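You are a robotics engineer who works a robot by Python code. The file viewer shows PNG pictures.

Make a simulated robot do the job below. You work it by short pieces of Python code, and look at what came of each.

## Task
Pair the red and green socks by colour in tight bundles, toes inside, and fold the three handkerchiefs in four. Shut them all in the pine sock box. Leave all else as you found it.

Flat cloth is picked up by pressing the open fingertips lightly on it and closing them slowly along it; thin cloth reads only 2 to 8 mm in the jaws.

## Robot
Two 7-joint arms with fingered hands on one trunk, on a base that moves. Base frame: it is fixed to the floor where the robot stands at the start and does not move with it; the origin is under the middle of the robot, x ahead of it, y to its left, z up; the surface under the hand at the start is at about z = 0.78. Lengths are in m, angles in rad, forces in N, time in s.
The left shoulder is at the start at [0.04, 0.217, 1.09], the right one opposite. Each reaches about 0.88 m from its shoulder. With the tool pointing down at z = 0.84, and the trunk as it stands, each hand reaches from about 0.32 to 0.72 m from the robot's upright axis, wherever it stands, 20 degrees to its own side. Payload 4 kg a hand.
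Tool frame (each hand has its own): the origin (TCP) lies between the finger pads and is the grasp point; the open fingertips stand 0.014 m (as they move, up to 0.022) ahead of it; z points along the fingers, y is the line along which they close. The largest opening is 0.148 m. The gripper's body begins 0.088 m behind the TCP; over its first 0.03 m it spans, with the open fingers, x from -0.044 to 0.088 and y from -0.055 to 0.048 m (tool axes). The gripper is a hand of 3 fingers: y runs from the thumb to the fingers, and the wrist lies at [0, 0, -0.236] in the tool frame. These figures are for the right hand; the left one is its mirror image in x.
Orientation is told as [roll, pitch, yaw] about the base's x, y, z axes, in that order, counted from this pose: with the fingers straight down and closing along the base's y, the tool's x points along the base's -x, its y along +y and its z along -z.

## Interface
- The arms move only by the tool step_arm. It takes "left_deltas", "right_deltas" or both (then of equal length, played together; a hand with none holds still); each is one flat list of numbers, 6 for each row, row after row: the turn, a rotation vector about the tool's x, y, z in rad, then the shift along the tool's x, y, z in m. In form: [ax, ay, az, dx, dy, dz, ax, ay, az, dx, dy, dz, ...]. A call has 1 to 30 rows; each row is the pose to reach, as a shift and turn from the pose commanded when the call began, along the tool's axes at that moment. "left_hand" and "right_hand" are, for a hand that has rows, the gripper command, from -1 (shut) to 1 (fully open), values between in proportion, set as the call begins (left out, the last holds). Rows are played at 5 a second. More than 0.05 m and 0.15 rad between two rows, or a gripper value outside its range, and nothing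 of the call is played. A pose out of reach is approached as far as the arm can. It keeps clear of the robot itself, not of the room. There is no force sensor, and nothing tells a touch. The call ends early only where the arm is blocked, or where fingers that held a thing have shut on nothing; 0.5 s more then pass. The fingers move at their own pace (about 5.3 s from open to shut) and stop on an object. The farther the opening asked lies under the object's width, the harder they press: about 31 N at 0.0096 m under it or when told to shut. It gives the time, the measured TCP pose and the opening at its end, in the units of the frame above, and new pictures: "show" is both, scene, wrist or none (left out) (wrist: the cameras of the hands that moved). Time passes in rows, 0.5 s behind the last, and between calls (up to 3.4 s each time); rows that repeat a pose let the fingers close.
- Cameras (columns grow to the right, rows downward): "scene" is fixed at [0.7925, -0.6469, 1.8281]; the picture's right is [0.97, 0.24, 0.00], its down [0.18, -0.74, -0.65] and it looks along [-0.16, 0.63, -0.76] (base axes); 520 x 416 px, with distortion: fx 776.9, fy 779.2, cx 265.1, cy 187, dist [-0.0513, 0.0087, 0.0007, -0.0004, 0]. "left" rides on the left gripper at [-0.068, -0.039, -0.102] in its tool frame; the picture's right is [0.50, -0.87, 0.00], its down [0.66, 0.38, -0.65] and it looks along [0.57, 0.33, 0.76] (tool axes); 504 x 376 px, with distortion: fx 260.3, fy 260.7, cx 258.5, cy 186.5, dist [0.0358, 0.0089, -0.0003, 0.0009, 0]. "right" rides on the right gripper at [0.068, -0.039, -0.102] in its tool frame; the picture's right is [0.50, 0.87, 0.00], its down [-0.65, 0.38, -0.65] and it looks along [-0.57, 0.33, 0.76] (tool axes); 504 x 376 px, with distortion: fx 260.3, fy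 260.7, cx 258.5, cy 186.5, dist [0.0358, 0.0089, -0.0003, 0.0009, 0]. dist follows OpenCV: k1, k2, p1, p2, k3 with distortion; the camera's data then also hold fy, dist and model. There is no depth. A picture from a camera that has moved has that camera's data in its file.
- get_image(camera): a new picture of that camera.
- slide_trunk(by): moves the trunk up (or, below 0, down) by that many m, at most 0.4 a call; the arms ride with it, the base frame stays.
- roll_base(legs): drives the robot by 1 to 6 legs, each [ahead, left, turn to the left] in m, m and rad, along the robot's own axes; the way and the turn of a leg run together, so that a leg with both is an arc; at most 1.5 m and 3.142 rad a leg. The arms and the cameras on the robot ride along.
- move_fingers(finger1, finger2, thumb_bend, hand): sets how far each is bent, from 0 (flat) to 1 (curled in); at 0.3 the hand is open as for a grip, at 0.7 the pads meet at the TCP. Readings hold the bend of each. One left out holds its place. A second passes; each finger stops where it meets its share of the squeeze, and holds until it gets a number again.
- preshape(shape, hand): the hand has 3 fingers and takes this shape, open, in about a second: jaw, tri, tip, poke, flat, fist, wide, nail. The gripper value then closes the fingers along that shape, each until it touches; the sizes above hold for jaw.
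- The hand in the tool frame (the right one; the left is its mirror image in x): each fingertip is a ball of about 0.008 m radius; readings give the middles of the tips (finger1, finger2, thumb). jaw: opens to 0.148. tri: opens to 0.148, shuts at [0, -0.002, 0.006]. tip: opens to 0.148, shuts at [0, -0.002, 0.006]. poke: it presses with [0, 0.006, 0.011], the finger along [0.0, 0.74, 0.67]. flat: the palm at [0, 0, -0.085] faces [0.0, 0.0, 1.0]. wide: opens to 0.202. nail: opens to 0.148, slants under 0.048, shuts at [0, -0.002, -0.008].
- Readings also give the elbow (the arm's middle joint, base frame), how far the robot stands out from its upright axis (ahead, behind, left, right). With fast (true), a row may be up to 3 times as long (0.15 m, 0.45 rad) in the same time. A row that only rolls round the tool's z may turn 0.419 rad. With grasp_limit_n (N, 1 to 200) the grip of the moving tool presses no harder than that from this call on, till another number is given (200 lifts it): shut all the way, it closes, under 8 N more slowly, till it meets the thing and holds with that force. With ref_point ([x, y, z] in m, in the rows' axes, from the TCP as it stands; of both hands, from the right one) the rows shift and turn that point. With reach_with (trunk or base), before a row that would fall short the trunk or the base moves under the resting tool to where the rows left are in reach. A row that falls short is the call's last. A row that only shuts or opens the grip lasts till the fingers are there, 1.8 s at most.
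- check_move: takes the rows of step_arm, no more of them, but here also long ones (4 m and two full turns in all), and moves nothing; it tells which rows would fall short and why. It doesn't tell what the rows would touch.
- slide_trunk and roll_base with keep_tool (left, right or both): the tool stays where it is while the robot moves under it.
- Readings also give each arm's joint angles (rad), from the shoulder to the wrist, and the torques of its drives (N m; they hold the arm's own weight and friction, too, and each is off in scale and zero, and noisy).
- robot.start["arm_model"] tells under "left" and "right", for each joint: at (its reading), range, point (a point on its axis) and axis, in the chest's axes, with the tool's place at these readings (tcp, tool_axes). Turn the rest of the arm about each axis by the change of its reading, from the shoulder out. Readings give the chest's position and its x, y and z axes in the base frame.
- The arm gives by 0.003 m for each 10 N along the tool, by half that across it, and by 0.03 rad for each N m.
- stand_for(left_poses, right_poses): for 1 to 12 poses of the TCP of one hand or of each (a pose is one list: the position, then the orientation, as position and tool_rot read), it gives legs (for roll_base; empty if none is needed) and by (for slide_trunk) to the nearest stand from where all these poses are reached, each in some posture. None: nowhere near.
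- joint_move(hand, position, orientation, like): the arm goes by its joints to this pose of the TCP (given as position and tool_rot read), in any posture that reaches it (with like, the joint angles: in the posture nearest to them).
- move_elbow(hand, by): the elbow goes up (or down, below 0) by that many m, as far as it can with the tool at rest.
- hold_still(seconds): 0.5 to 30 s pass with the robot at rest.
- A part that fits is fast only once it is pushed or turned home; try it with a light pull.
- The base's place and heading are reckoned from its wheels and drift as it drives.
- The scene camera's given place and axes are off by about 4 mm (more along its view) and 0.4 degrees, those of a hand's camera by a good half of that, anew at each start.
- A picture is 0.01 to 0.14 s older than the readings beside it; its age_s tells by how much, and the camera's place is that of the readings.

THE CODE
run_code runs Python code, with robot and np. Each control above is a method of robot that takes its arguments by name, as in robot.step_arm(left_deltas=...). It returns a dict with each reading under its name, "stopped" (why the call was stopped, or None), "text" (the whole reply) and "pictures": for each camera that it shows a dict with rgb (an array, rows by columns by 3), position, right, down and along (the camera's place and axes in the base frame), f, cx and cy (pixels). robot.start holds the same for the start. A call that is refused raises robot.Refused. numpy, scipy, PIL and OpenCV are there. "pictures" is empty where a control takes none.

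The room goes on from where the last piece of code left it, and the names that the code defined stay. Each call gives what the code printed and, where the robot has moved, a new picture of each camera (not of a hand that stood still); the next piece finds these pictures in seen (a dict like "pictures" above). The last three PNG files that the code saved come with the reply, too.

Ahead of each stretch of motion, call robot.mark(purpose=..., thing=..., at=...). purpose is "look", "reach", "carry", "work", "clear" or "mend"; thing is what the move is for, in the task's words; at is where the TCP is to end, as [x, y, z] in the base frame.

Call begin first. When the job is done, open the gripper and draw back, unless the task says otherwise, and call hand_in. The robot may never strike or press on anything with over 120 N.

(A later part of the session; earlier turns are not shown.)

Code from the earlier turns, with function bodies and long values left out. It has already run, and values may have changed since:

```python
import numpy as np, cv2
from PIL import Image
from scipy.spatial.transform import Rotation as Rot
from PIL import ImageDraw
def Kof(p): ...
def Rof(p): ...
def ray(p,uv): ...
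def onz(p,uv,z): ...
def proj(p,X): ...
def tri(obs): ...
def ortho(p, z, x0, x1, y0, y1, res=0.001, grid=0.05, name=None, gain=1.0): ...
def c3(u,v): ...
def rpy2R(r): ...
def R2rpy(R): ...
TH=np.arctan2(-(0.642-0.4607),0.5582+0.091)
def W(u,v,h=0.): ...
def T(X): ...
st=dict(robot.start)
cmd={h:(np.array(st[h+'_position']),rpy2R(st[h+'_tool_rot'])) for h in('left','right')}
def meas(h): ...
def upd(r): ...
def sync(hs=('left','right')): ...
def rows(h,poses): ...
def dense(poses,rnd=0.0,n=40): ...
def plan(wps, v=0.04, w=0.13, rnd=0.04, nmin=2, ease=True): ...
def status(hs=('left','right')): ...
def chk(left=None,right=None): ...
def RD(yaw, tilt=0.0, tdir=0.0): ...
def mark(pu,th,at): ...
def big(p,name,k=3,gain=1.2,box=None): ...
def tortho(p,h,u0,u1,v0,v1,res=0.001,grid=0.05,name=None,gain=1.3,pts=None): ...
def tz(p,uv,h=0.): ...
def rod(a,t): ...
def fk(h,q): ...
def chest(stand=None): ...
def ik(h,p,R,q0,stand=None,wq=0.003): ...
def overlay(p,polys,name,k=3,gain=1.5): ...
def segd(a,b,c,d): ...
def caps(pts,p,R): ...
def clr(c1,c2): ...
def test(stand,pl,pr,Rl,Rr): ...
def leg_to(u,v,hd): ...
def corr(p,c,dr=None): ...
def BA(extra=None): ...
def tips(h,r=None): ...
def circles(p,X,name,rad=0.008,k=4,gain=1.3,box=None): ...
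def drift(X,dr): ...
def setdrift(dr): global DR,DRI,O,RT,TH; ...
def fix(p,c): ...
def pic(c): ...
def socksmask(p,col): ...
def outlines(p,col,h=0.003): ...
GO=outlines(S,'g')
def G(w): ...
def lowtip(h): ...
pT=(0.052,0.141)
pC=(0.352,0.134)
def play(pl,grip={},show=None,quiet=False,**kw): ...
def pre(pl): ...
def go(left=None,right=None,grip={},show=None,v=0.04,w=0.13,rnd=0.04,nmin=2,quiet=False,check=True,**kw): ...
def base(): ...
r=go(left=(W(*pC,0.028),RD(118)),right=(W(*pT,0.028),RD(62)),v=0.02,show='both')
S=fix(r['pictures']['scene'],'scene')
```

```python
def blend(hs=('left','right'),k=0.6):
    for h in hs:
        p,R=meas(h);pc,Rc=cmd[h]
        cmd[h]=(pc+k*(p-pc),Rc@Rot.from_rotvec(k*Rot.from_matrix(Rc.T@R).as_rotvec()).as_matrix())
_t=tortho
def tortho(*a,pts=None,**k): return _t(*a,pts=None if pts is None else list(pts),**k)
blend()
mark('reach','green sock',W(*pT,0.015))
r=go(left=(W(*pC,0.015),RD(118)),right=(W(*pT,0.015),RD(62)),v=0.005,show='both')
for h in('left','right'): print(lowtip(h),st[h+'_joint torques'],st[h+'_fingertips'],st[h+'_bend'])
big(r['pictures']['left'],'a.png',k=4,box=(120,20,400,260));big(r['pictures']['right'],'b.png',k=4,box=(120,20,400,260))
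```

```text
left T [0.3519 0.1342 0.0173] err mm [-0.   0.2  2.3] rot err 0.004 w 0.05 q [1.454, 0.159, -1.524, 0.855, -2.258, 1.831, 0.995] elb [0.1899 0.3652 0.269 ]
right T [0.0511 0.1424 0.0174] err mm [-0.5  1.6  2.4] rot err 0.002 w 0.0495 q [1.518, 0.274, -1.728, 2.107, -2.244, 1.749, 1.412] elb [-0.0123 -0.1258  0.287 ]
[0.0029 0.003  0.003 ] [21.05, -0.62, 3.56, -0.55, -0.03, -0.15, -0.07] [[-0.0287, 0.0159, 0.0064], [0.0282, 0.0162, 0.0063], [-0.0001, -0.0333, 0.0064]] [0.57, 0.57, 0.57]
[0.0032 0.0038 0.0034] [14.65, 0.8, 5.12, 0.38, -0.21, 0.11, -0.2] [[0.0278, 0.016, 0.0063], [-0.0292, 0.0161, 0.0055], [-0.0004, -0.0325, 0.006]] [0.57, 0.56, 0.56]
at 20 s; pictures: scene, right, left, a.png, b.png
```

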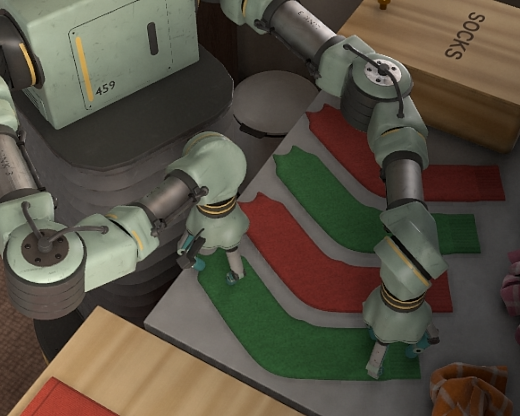

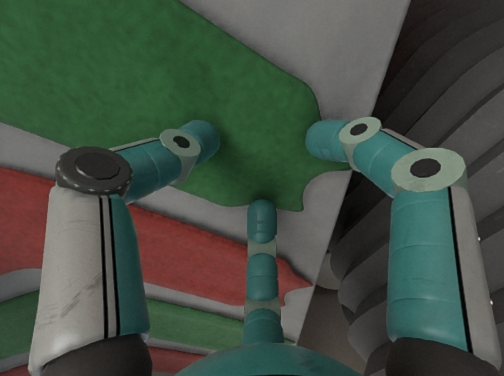

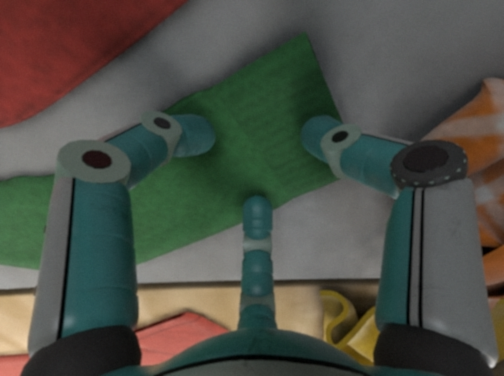

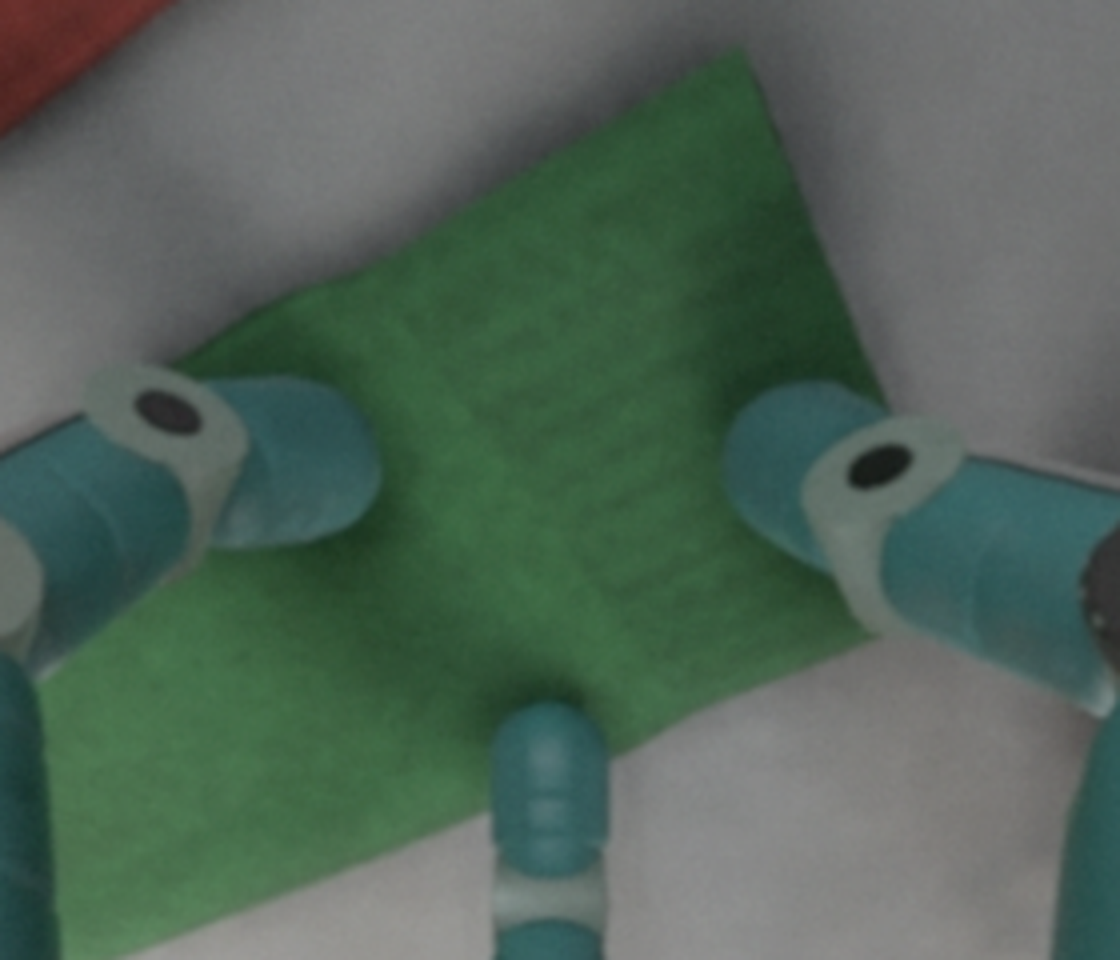

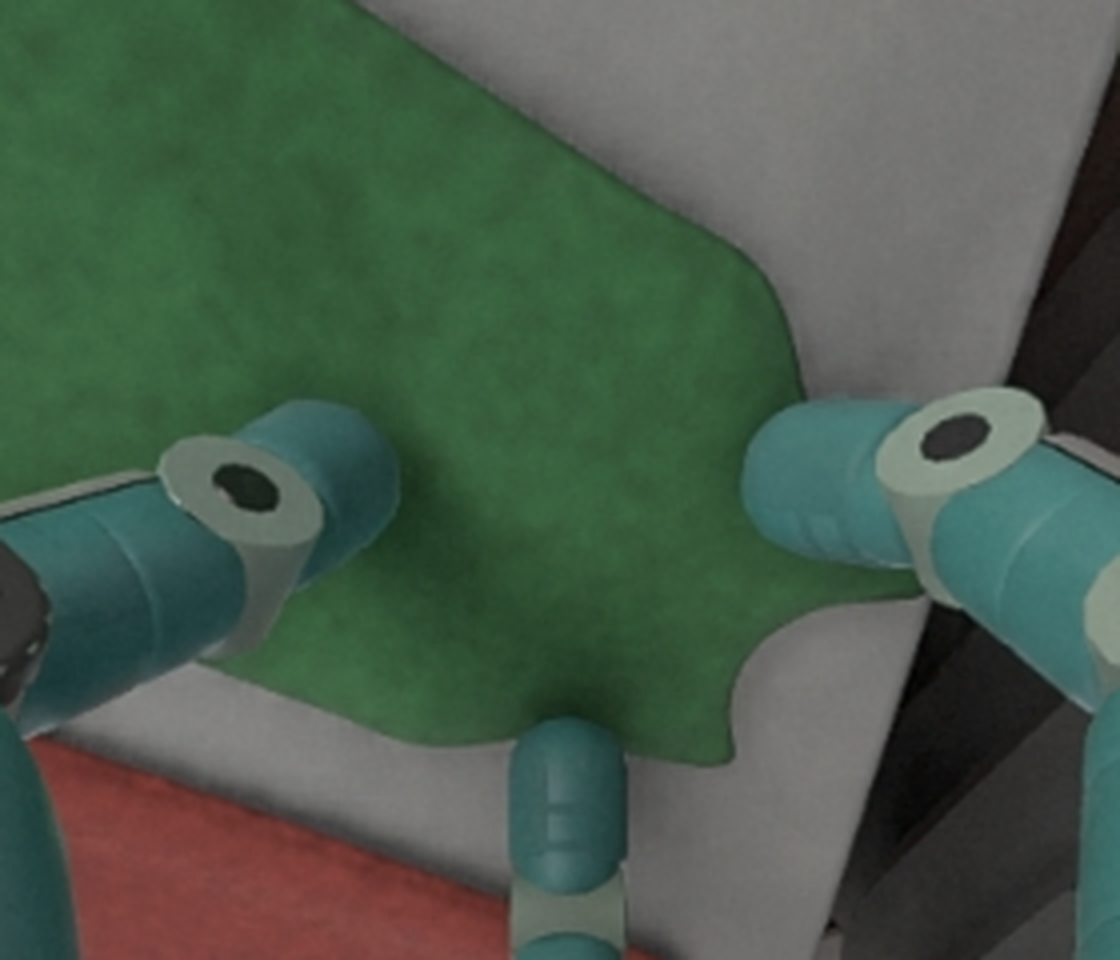

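```python
def grip(show=None,n=1,**g):
    kw={k:g.pop(k) for k in list(g) if k not in('left','right')}
    r=play({h:[cmd[h]]*n for h in g},grip=g,show=show,quiet=True,**kw)
    for h in g: print(h,'w',st[h+'_gripper_width'],'T',T(meas(h)[0]),'dz',round(1000*(meas(h)[0]-cmd[h][0])[2],1),st[h+'_fingertips'],st[h+'_bend'])
    return r
def wr(r,hs=('left','right'),box=(100,20,420,290),k=3,gain=1.3,name='w.png'):
    ims=[]
    for h in hs:
        p=r['pictures'][h] if r and h in r['pictures'] else pic(h)
        I=Image.fromarray(np.clip(255*(p['rgb']/255.)**(1/gain),0,255).astype(np.uint8)).crop(box);ims.append(I.resize((I.width*k,I.height*k),Image.LANCZOS))
    J=Image.new('RGB',(sum(i.width for i in ims),ims[0].height));x=0
    for i in ims:J.paste(i,(x,0));x+=i.width
    J.save(name)
mark('reach','green sock',W(*pT,0.015))
t0=st['t'];r=grip(left=-1,right=-1,show='both');print(st['t']-t0)
wr(r);big(r['pictures']['scene'],'a.png',k=4,box=(150,200,470,400))
```

```text
left w 0.0 T [0.3518 0.1335 0.0183] dz 3.3 [[-0.009, 0.0066, 0.0077], [0.0087, 0.0072, 0.0073], [0.0002, -0.0063, 0.0074]] [0.68, 0.68, 0.7]
right w 0.006 T [0.0517 0.1421 0.0169] dz 1.9 [[0.0069, 0.0033, 0.0062], [-0.008, 0.003, 0.0046], [-0.0006, -0.0096, 0.0035]] [0.7, 0.7, 0.67]
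2.8000000000000007
at 23 s; pictures: scene, right, left, w.png, a.png
```

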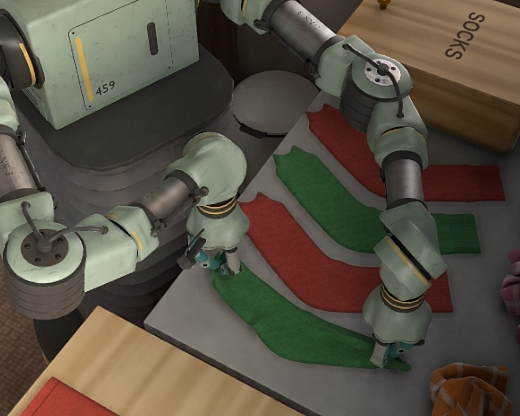

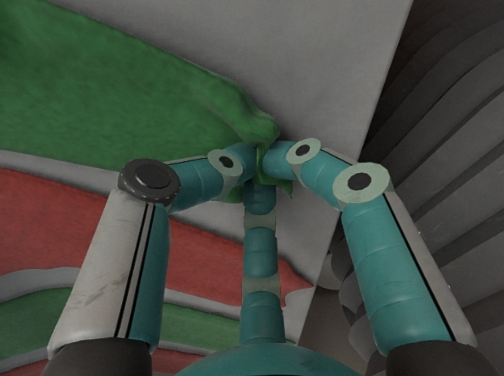

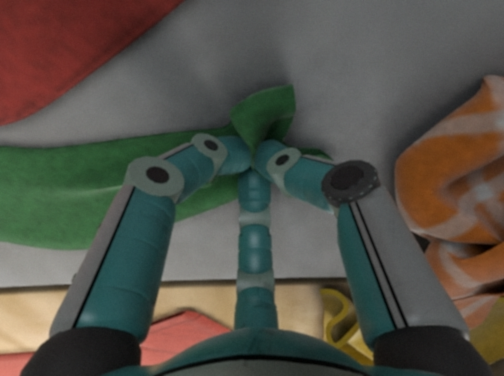

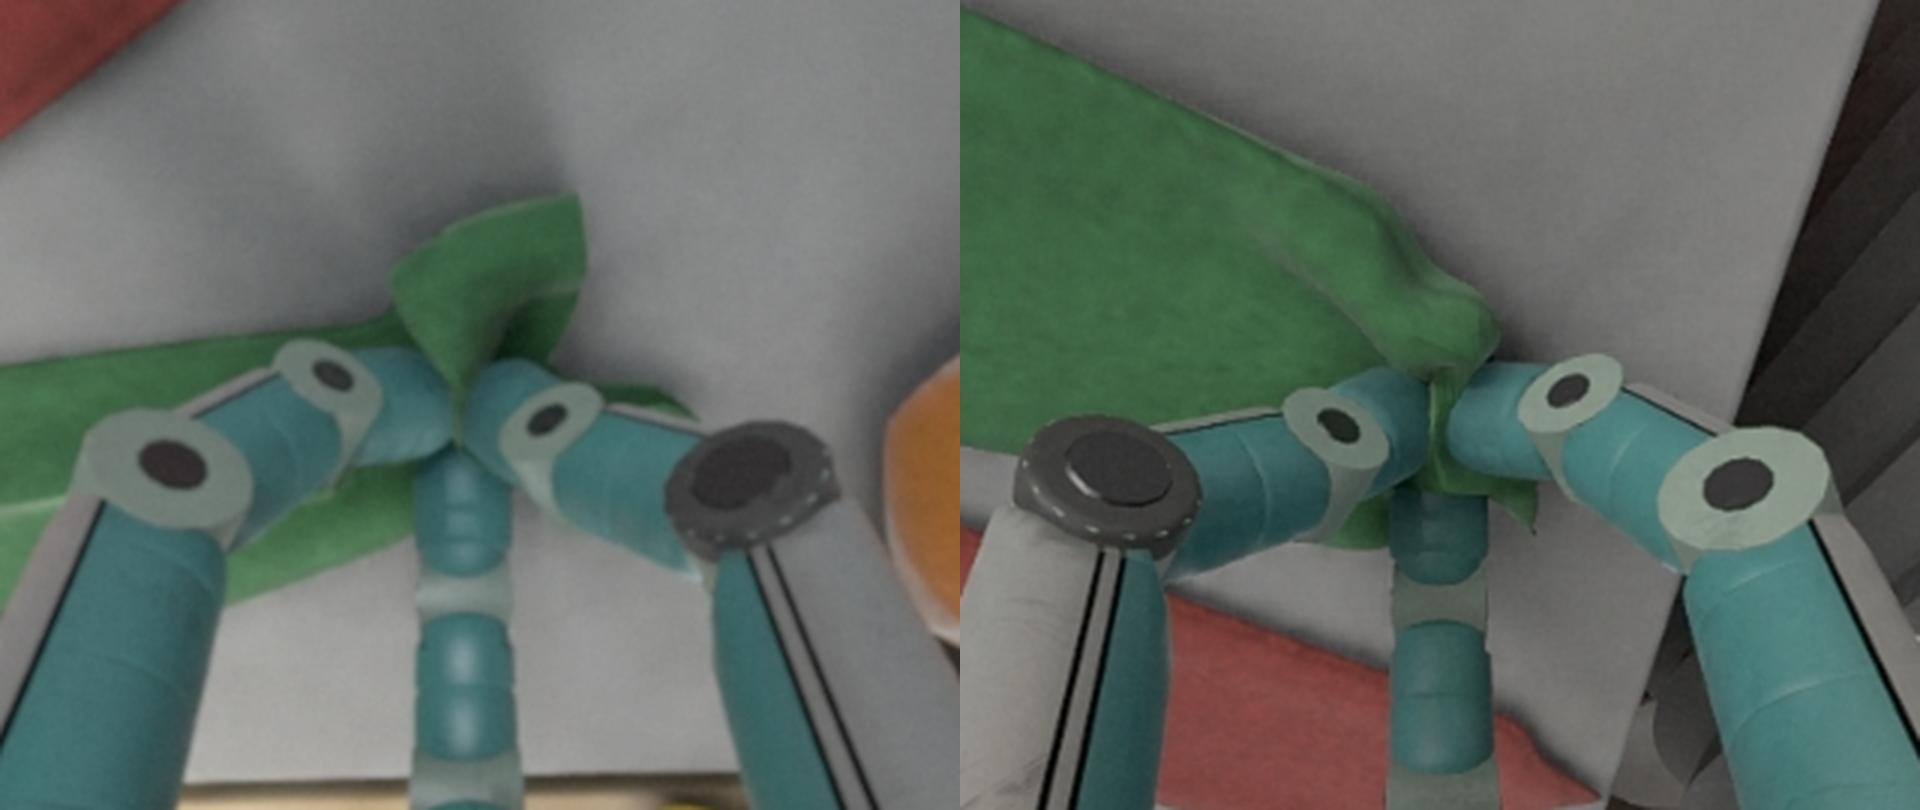

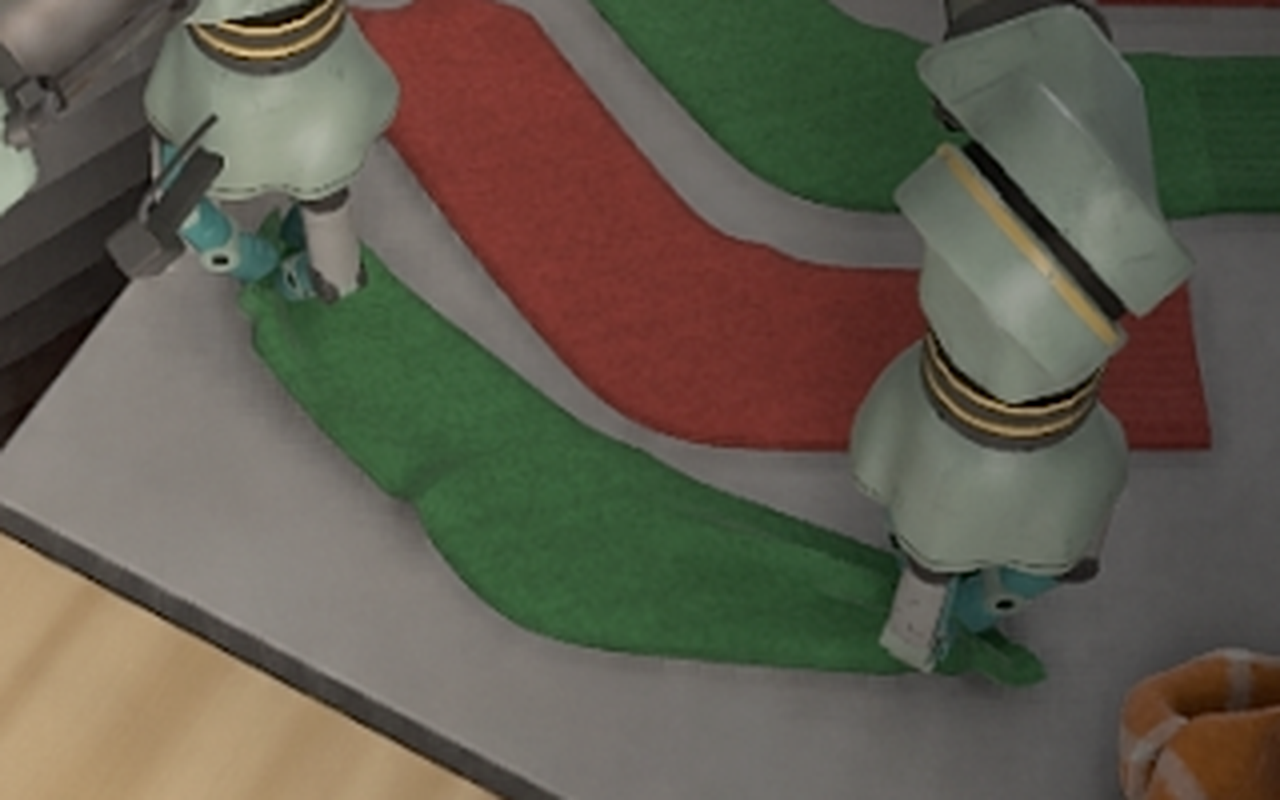

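```python
mark('carry','green sock',W(0.07,0.34,0.14))
dF=np.array([np.cos(np.radians(-28)),np.sin(np.radians(-28))]);dL=np.array([np.cos(np.radians(28)),np.sin(np.radians(28))])
qT=np.array(pT)+0.022*dF;qC=np.array(pC)-0.012*dL
r=go(left=[(W(qC[0],0.125,0.14),RD(118)),(W(qC[0],0.32,0.14),RD(118))],right=[(W(qT[0]-0.005,0.125,0.14),RD(62)),(W(qT[0]-0.005,0.32,0.14),RD(62))],v=0.025,show='both')
wr(r,box=(0,0,504,376),k=2);big(r['pictures']['scene'],'a.png',k=3)
```

```text
left T [0.342  0.3209 0.1391] err mm [ 0.8  0.7 -0.9] rot err 0.003 w 0.0 q [1.676, 0.7, -1.543, 1.466, -2.199, 2.059, 0.951] elb [0.1967 0.5607 0.342 ]
right T [0.0658 0.3213 0.1399] err mm [-0.2  1.4 -0.1] rot err 0.006 w 0.006 q [1.742, -0.208, -1.515, 1.777, -2.009, 1.883, 1.492] elb [0.041  0.0412 0.371 ]
at 27 s; pictures: scene, right, left, a.png
```

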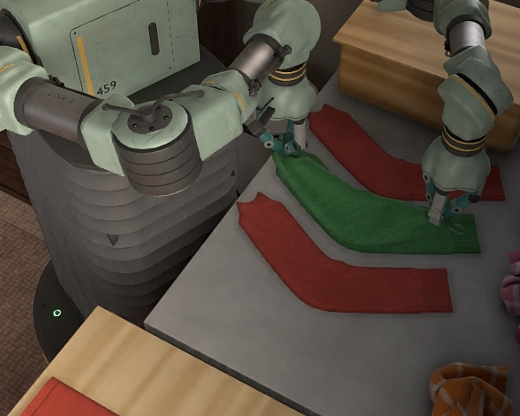

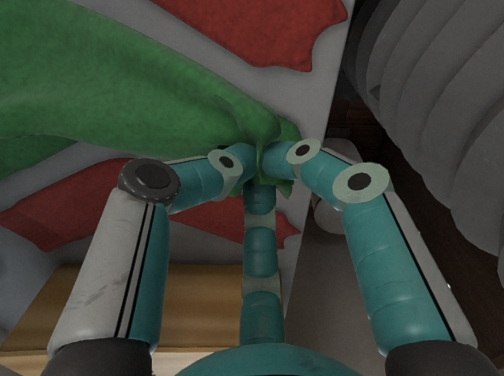

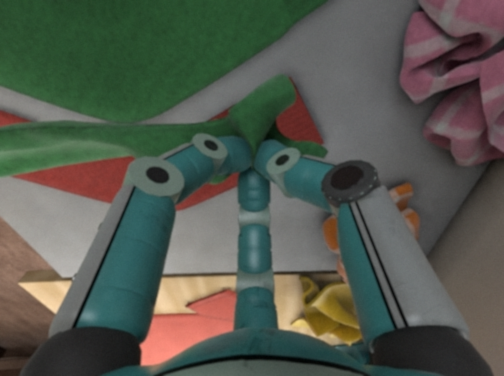

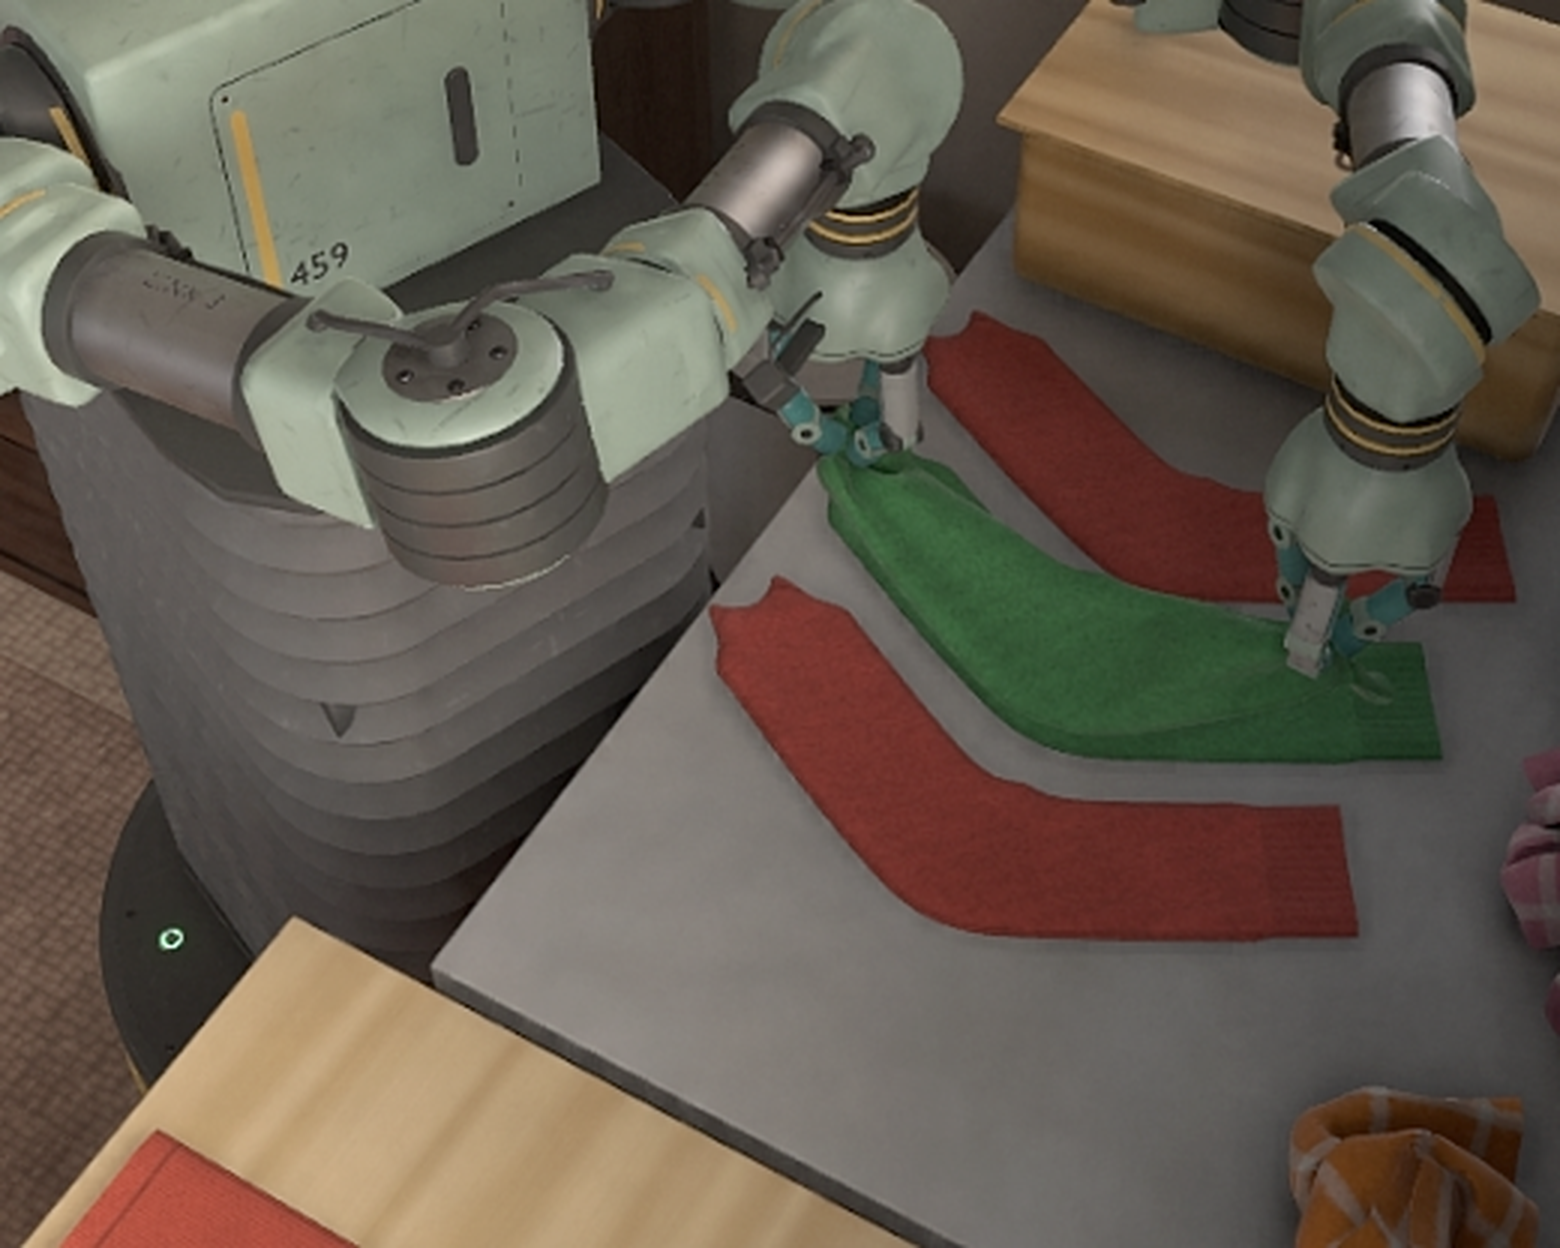

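```python
S=fix(r['pictures']['scene'],'scene');PL=fix(r['pictures']['left'],'left');PR=fix(r['pictures']['right'],'right')
for h in(0.01,0.02,0.03,0.04,0.05): print(h,tz(S,c3(1075,732),h),tz(S,c3(1080,572),h+0.08))
polys=[[W(0.21,v,h) for h in np.linspace(0.02,0.12,10)] for v in(0.28,0.30,0.32,0.34)]
overlay(PL,polys,'a.png',k=2);overlay(PR,polys,'b.png',k=2)
print(T(PL['position']),T(PR['position']))
```

```text
0.01 [0.2257 0.2924 0.01  ] [0.2014 0.3335 0.09  ]
0.02 [0.2281 0.2852 0.02  ] [0.2042 0.3254 0.1   ]
0.03 [0.2305 0.2781 0.03  ] [0.2071 0.3172 0.11  ]
0.04 [0.2329 0.271  0.04  ] [0.2099 0.3091 0.12  ]
0.05 [0.2352 0.2638 0.05  ] [0.2127 0.3009 0.13  ]
[0.3461 0.3998 0.2415] [0.0694 0.241  0.2408]
at 27 s; pictures: a.png, b.png
```

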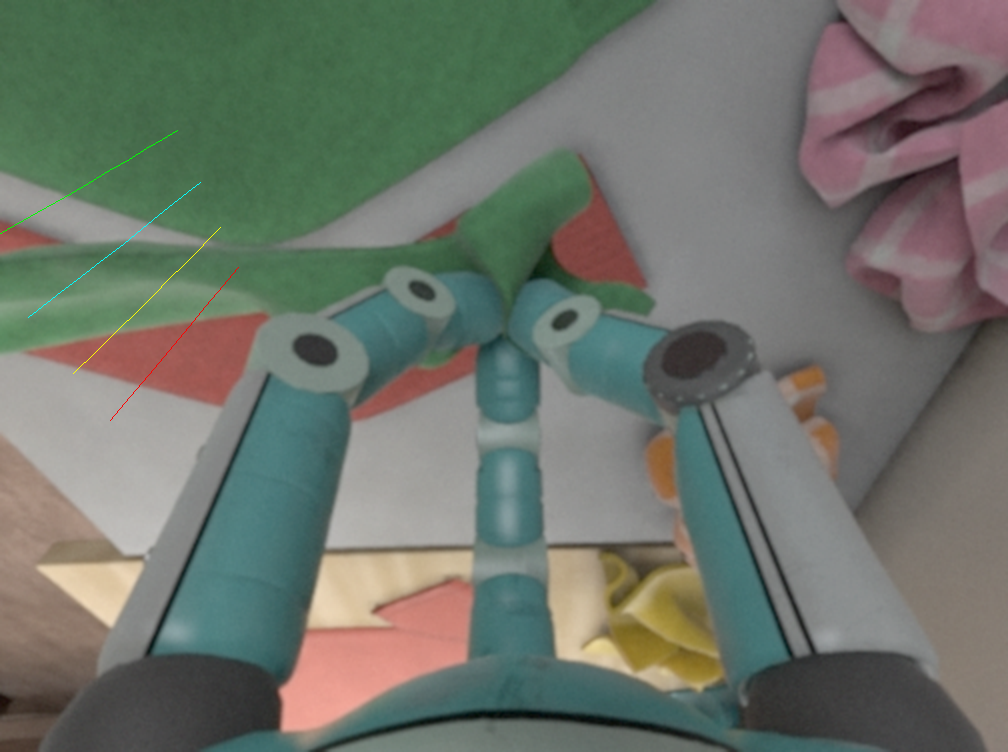

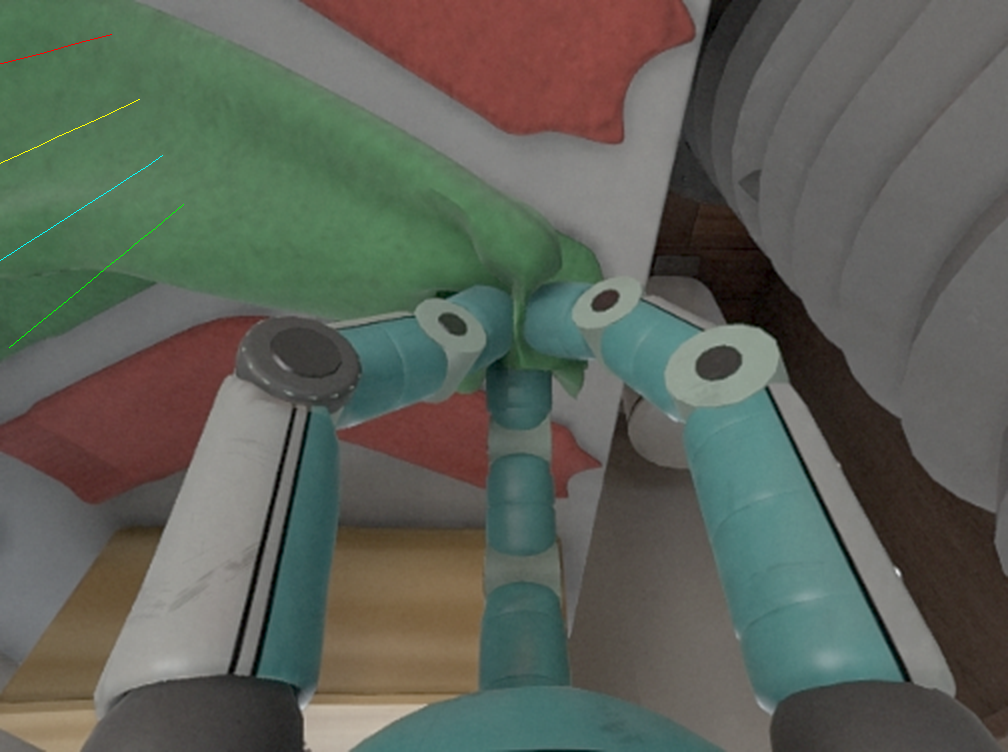

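```python
def zoom(p,box,name,k=6,lo=1,hi=99.5,polys=None):
    a=p['rgb'][box[1]:box[3],box[0]:box[2]].astype(float);l,h_=np.percentile(a,[lo,hi])
    I=Image.fromarray(np.clip((a-l)/(h_-l)*255,0,255).astype(np.uint8));I=I.resize((I.width*k,I.height*k),Image.BICUBIC);D=ImageDraw.Draw(I)
    for x in range((box[0]//20+1)*20,box[2],20): D.text(((x+.5-box[0])*k,0),'|'+str(x),fill='yellow')
    for y in range((box[1]//20+1)*20,box[3],20): D.text((0,(y+.5-box[1])*k-5),'-'+str(y),fill='yellow')
    cols=['red','yellow','cyan','lime','magenta','white']
    for i,P in enumerate(polys or []):
        uv=(proj(p,np.array(P).reshape(-1,3))+.5-box[:2])*k
        uv=uv[np.isfinite(uv).all(1)]
        if len(uv)>1:D.line([tuple(x) for x in uv],fill=cols[i%6])
        elif len(uv):D.ellipse([uv[0,0]-4,uv[0,1]-4,uv[0,0]+4,uv[0,1]+4],outline=cols[i%6])
    I.save(name)
def avgpic(c,n=4):
    ps=[pic(c) for _ in range(n)];q=dict(ps[0]);q['rgb']=np.mean([p['rgb'] for p in ps],0).round().astype(np.uint8);return q
S=avgpic('scene')
zoom(S,(260,130,490,270),'a.png',polys=[[W(0.21,v,h) for h in np.linspace(0.02,0.12,10)] for v in(0.28,0.30,0.32,0.34)])
big(pic('left'),'b.png',k=2)
```

```text
at 27 s; pictures: a.png, b.png
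```

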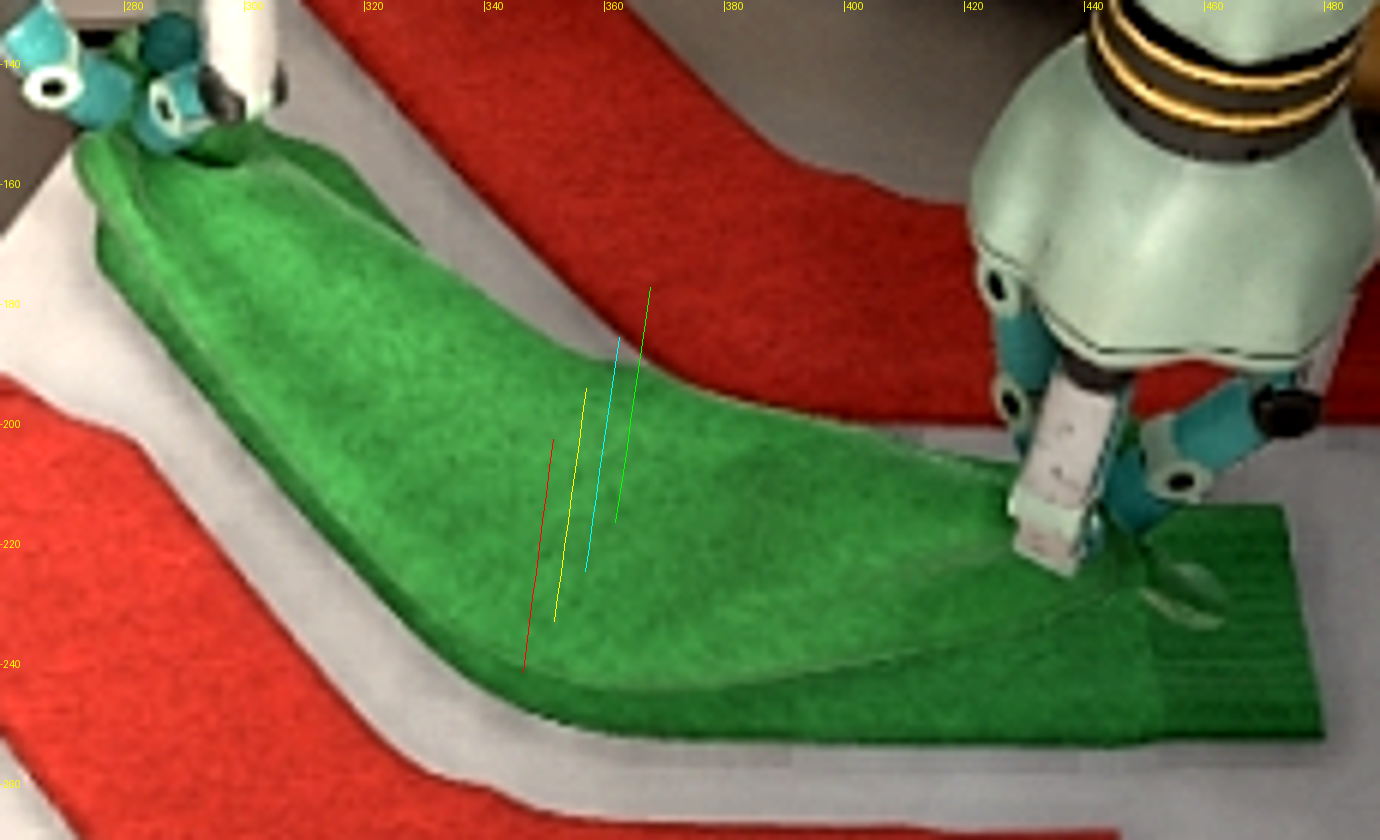

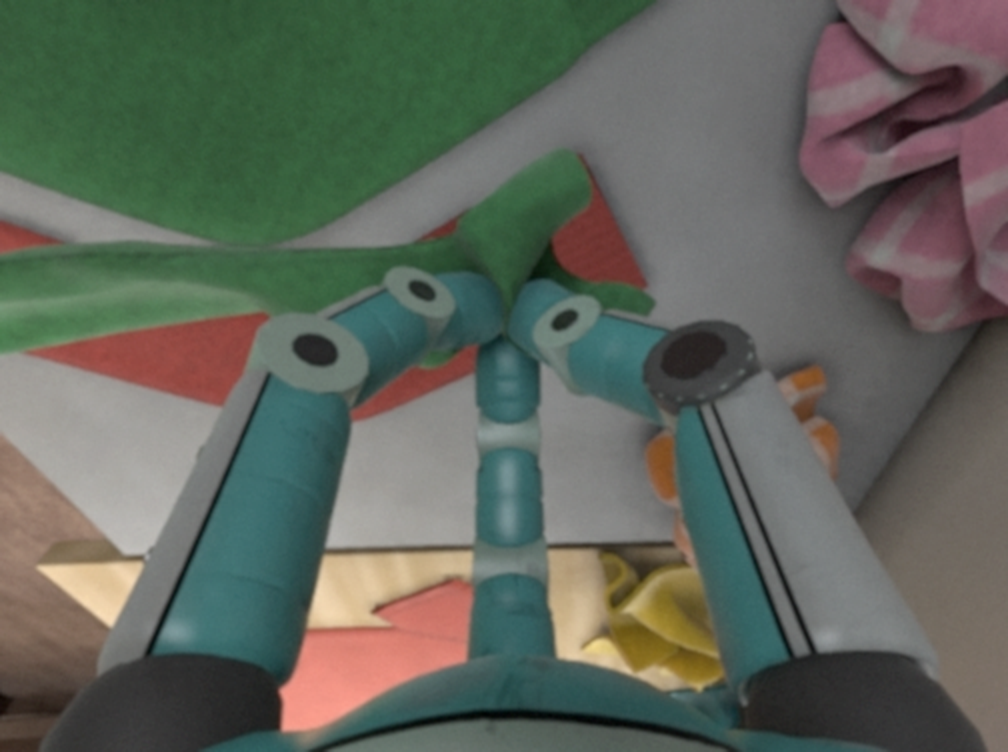

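```python
mark('carry','green sock',W(qT[0],qT[1]+0.26,0.021))
arc=[(0.325,0.115),(0.352,0.093),(0.377,0.055),(0.39,0.0215)]
r=go(left=[(W(qC[0],v-0.002,h),RD(118)) for v,h in arc],right=[(W(qT[0]-0.003,v,h),RD(62)) for v,h in arc],v=0.016,rnd=0.015,show='both')
S=avgpic('scene');zoom(S,(260,120,500,270),'a.png',polys=[[W(*q,0.003) for q in GO[1]]]);wr(r)
```

```text
left T [0.3414 0.3876 0.0221] err mm [-0.1 -0.4  0.6] rot err 0.003 w 0.0 q [1.433, 0.859, -1.525, 1.552, -2.238, 1.822, 0.995] elb [0.1786 0.6169 0.275 ]
right T [0.0677 0.3908 0.0218] err mm [-0.5  1.   0.3] rot err 0.004 w 0.006 q [1.525, -0.408, -1.717, 1.58, -2.149, 1.728, 1.571] elb [0.0445 0.1129 0.29  ]
at 30 s; pictures: scene, right, left, a.png, w.png
```

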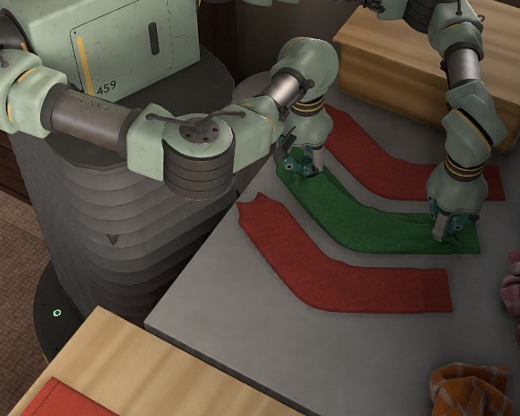

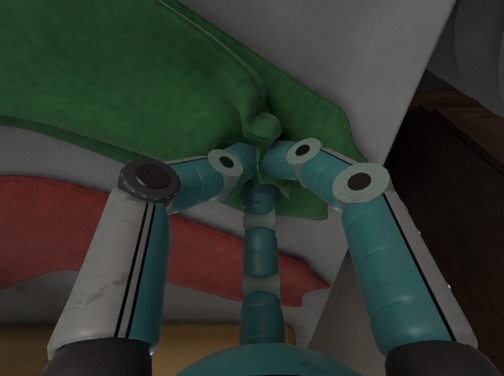

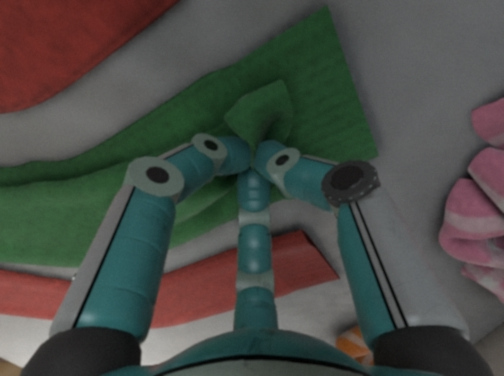

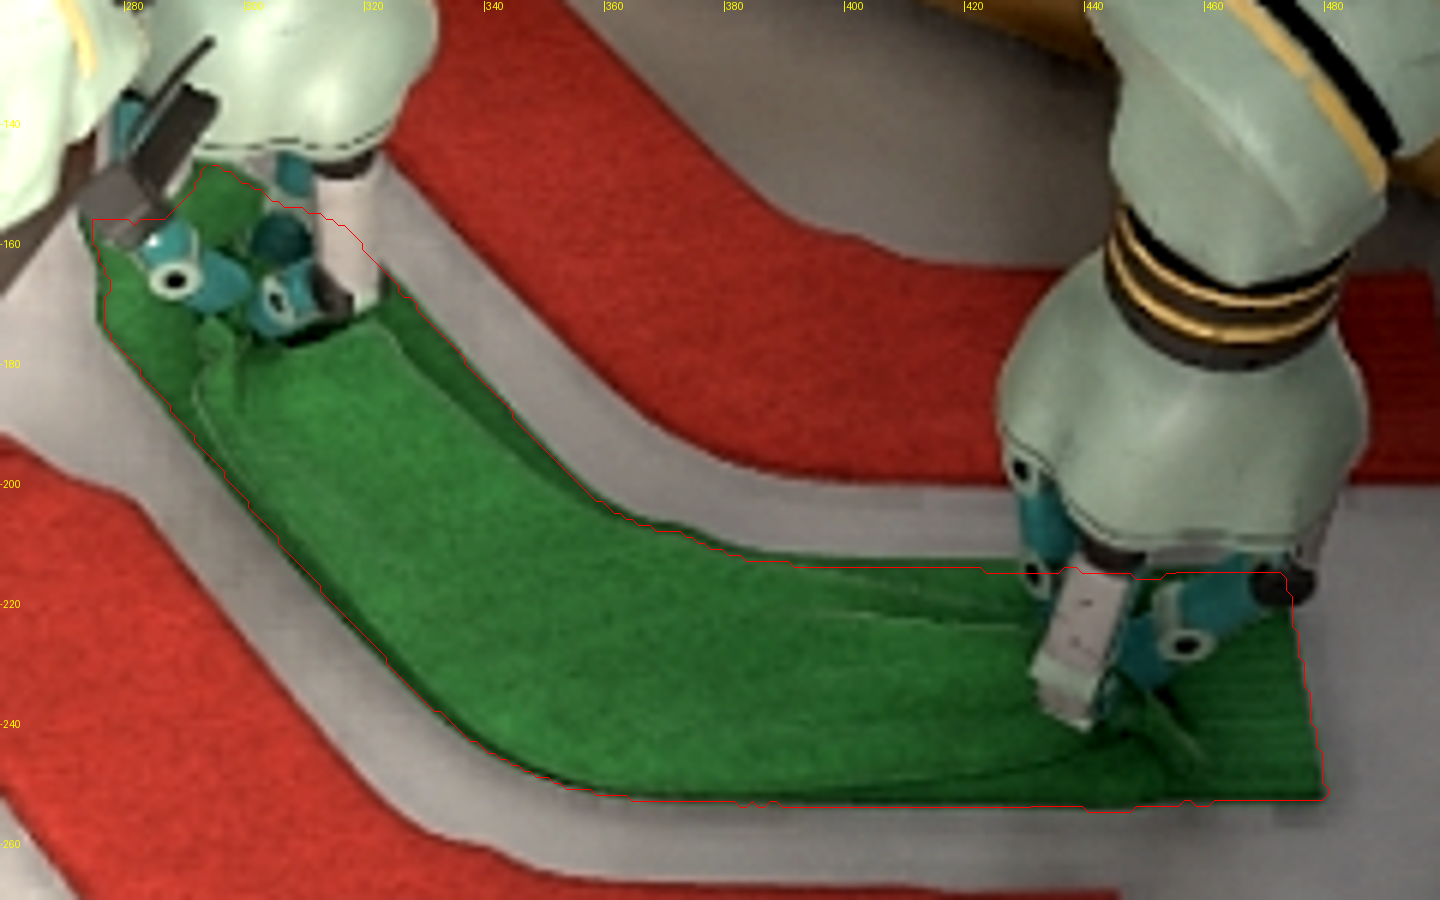

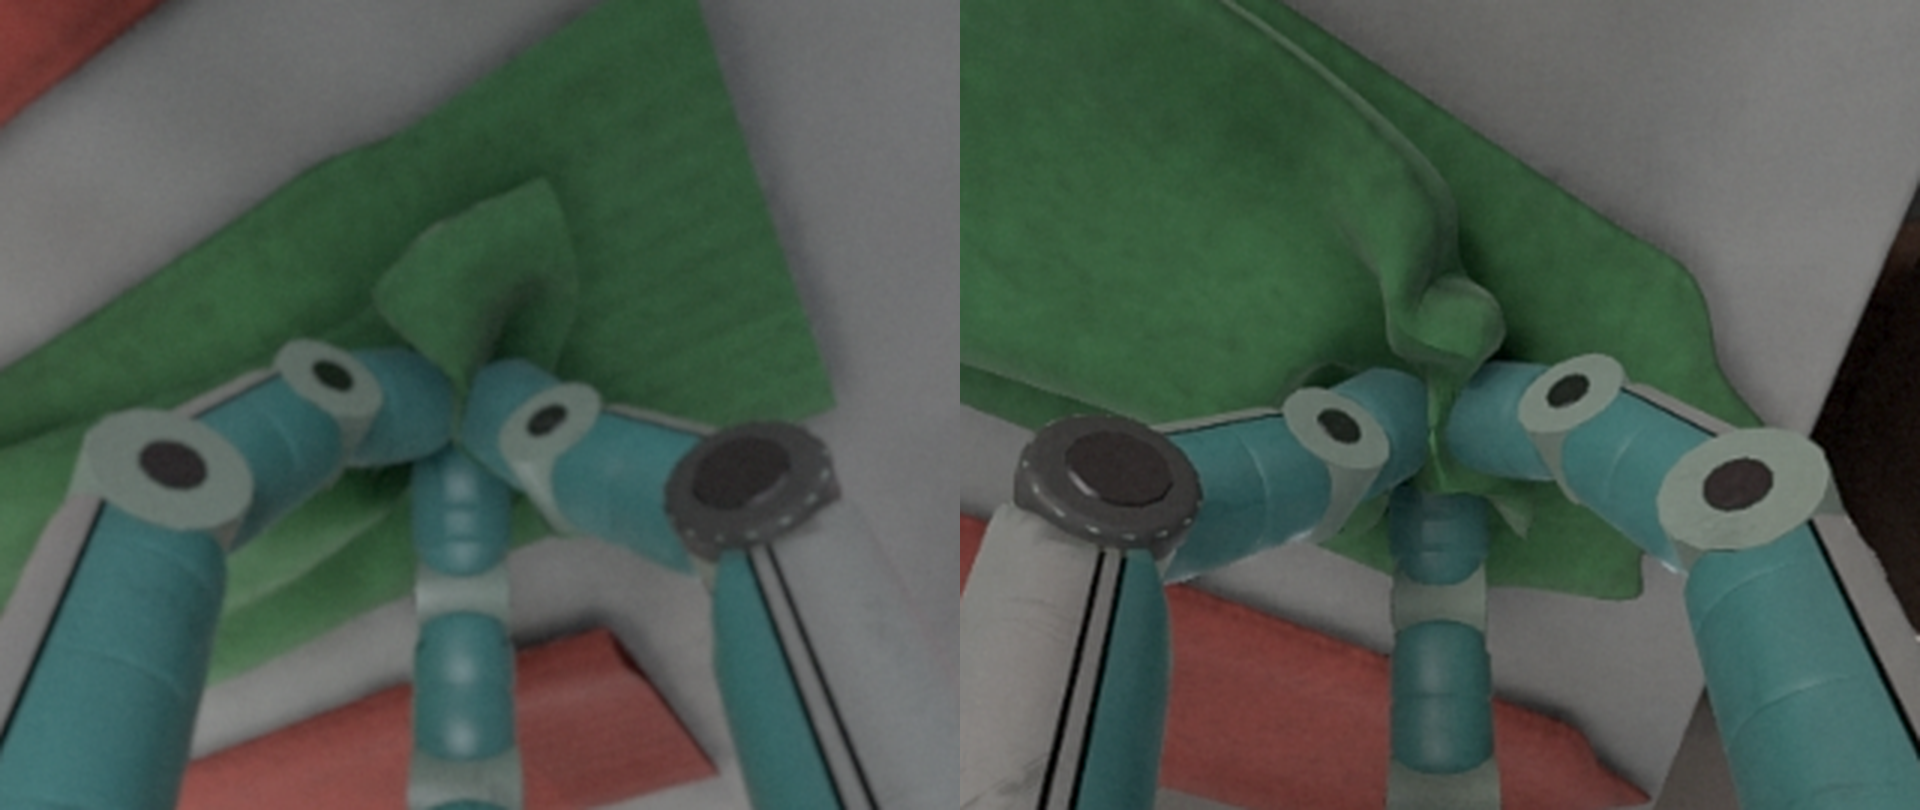

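```python
mark('clear','green sock',W(pT[0],pT[1]+0.26,0.05))
pl=plan({'left':[(W(pC[0],pC[1]+0.26,0.0205),RD(118))],'right':[(W(pT[0],pT[1]+0.26,0.0205),RD(62))]},nmin=9,ease=False)
up={'left':[(W(pC[0],pC[1]+0.26,h),RD(118)) for h in(0.0215,0.03,0.045,0.055)],'right':[(W(pT[0],pT[1]+0.26,h),RD(62)) for h in(0.0215,0.03,0.045,0.055)]}
r=play({h:pl[h]+up[h] for h in pl},grip={'left':G(0.05),'right':G(0.05)},show='both')
S=avgpic('scene');zoom(S,(260,120,500,270),'a.png',polys=[[W(*q,0.003) for q in GO[1]]]);wr(r)
```

```text
['right hand out of reach, approached as far as the arm can: row 7 (row 7: joint 2 at its end (1 is at the shoulder); short by 0.003 m and 0.017 rad)']
left T [0.35   0.3928 0.0198] err mm [ -2.2  -0.6 -35.2] rot err 0.003 w 0.0418 q [1.429, 0.855, -1.527, 1.511, -2.232, 1.813, 0.963] elb [0.1789 0.6159 0.275 ]
right T [0.0557 0.396  0.0204] err mm [  2.2  -5.8 -34.6] rot err 0.023 w 0.0517 q [1.377, -0.412, -1.616, 1.597, -2.384, 1.962, 1.492] elb [0.0393 0.1166 0.247 ]
Traceback (most recent call last):
  File "code22", line 5, in <module>
    r=play({h:pl[h]+up[h] for h in pl},grip={'left':G(0.05),'right':G(0.05)},show='both')
  File "code15", line 20, in play
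    status(pl.keys());sync(pl.keys());raise RuntimeError('stopped/short')
                                      ^^^^^^^^^^^^^^^^^^^^^^^^^^^^^^^^^^^
RuntimeError: stopped/short
at 32 s; pictures: scene, right, left
```

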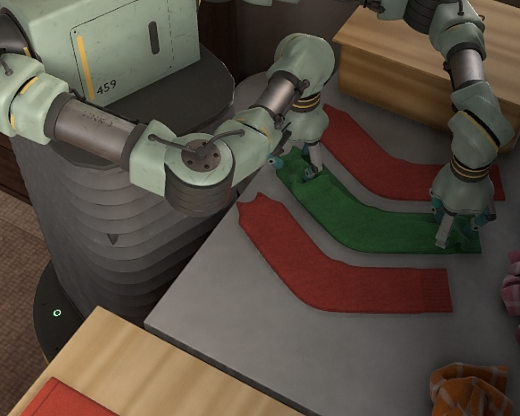

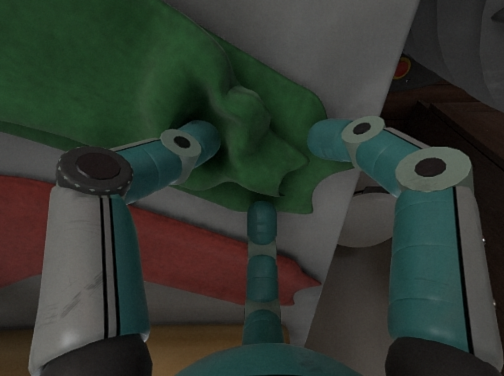

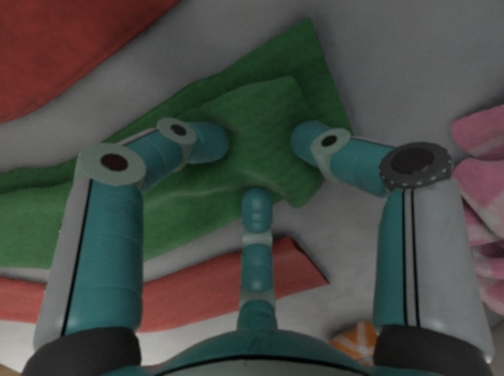

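```python
S=avgpic('scene');zoom(S,(260,120,500,270),'a.png',polys=[[W(*q,0.003) for q in GO[1]]])
PR=avgpic('right');PL=avgpic('left')
zoom(PR,(100,0,420,260),'b.png',k=4);zoom(PL,(100,0,420,260),'c.png',k=4)
print(T(tips('right')),T(tips('left')))
```

```text
[[0.0271 0.379  0.0159]
 [0.0549 0.4301 0.015 ]
 [0.0845 0.3802 0.0135]] [[0.3281 0.4063 0.0148]
 [0.3483 0.3673 0.0146]
 [0.3745 0.4061 0.0146]]
at 32 s; pictures: a.png, b.png, c.png
```

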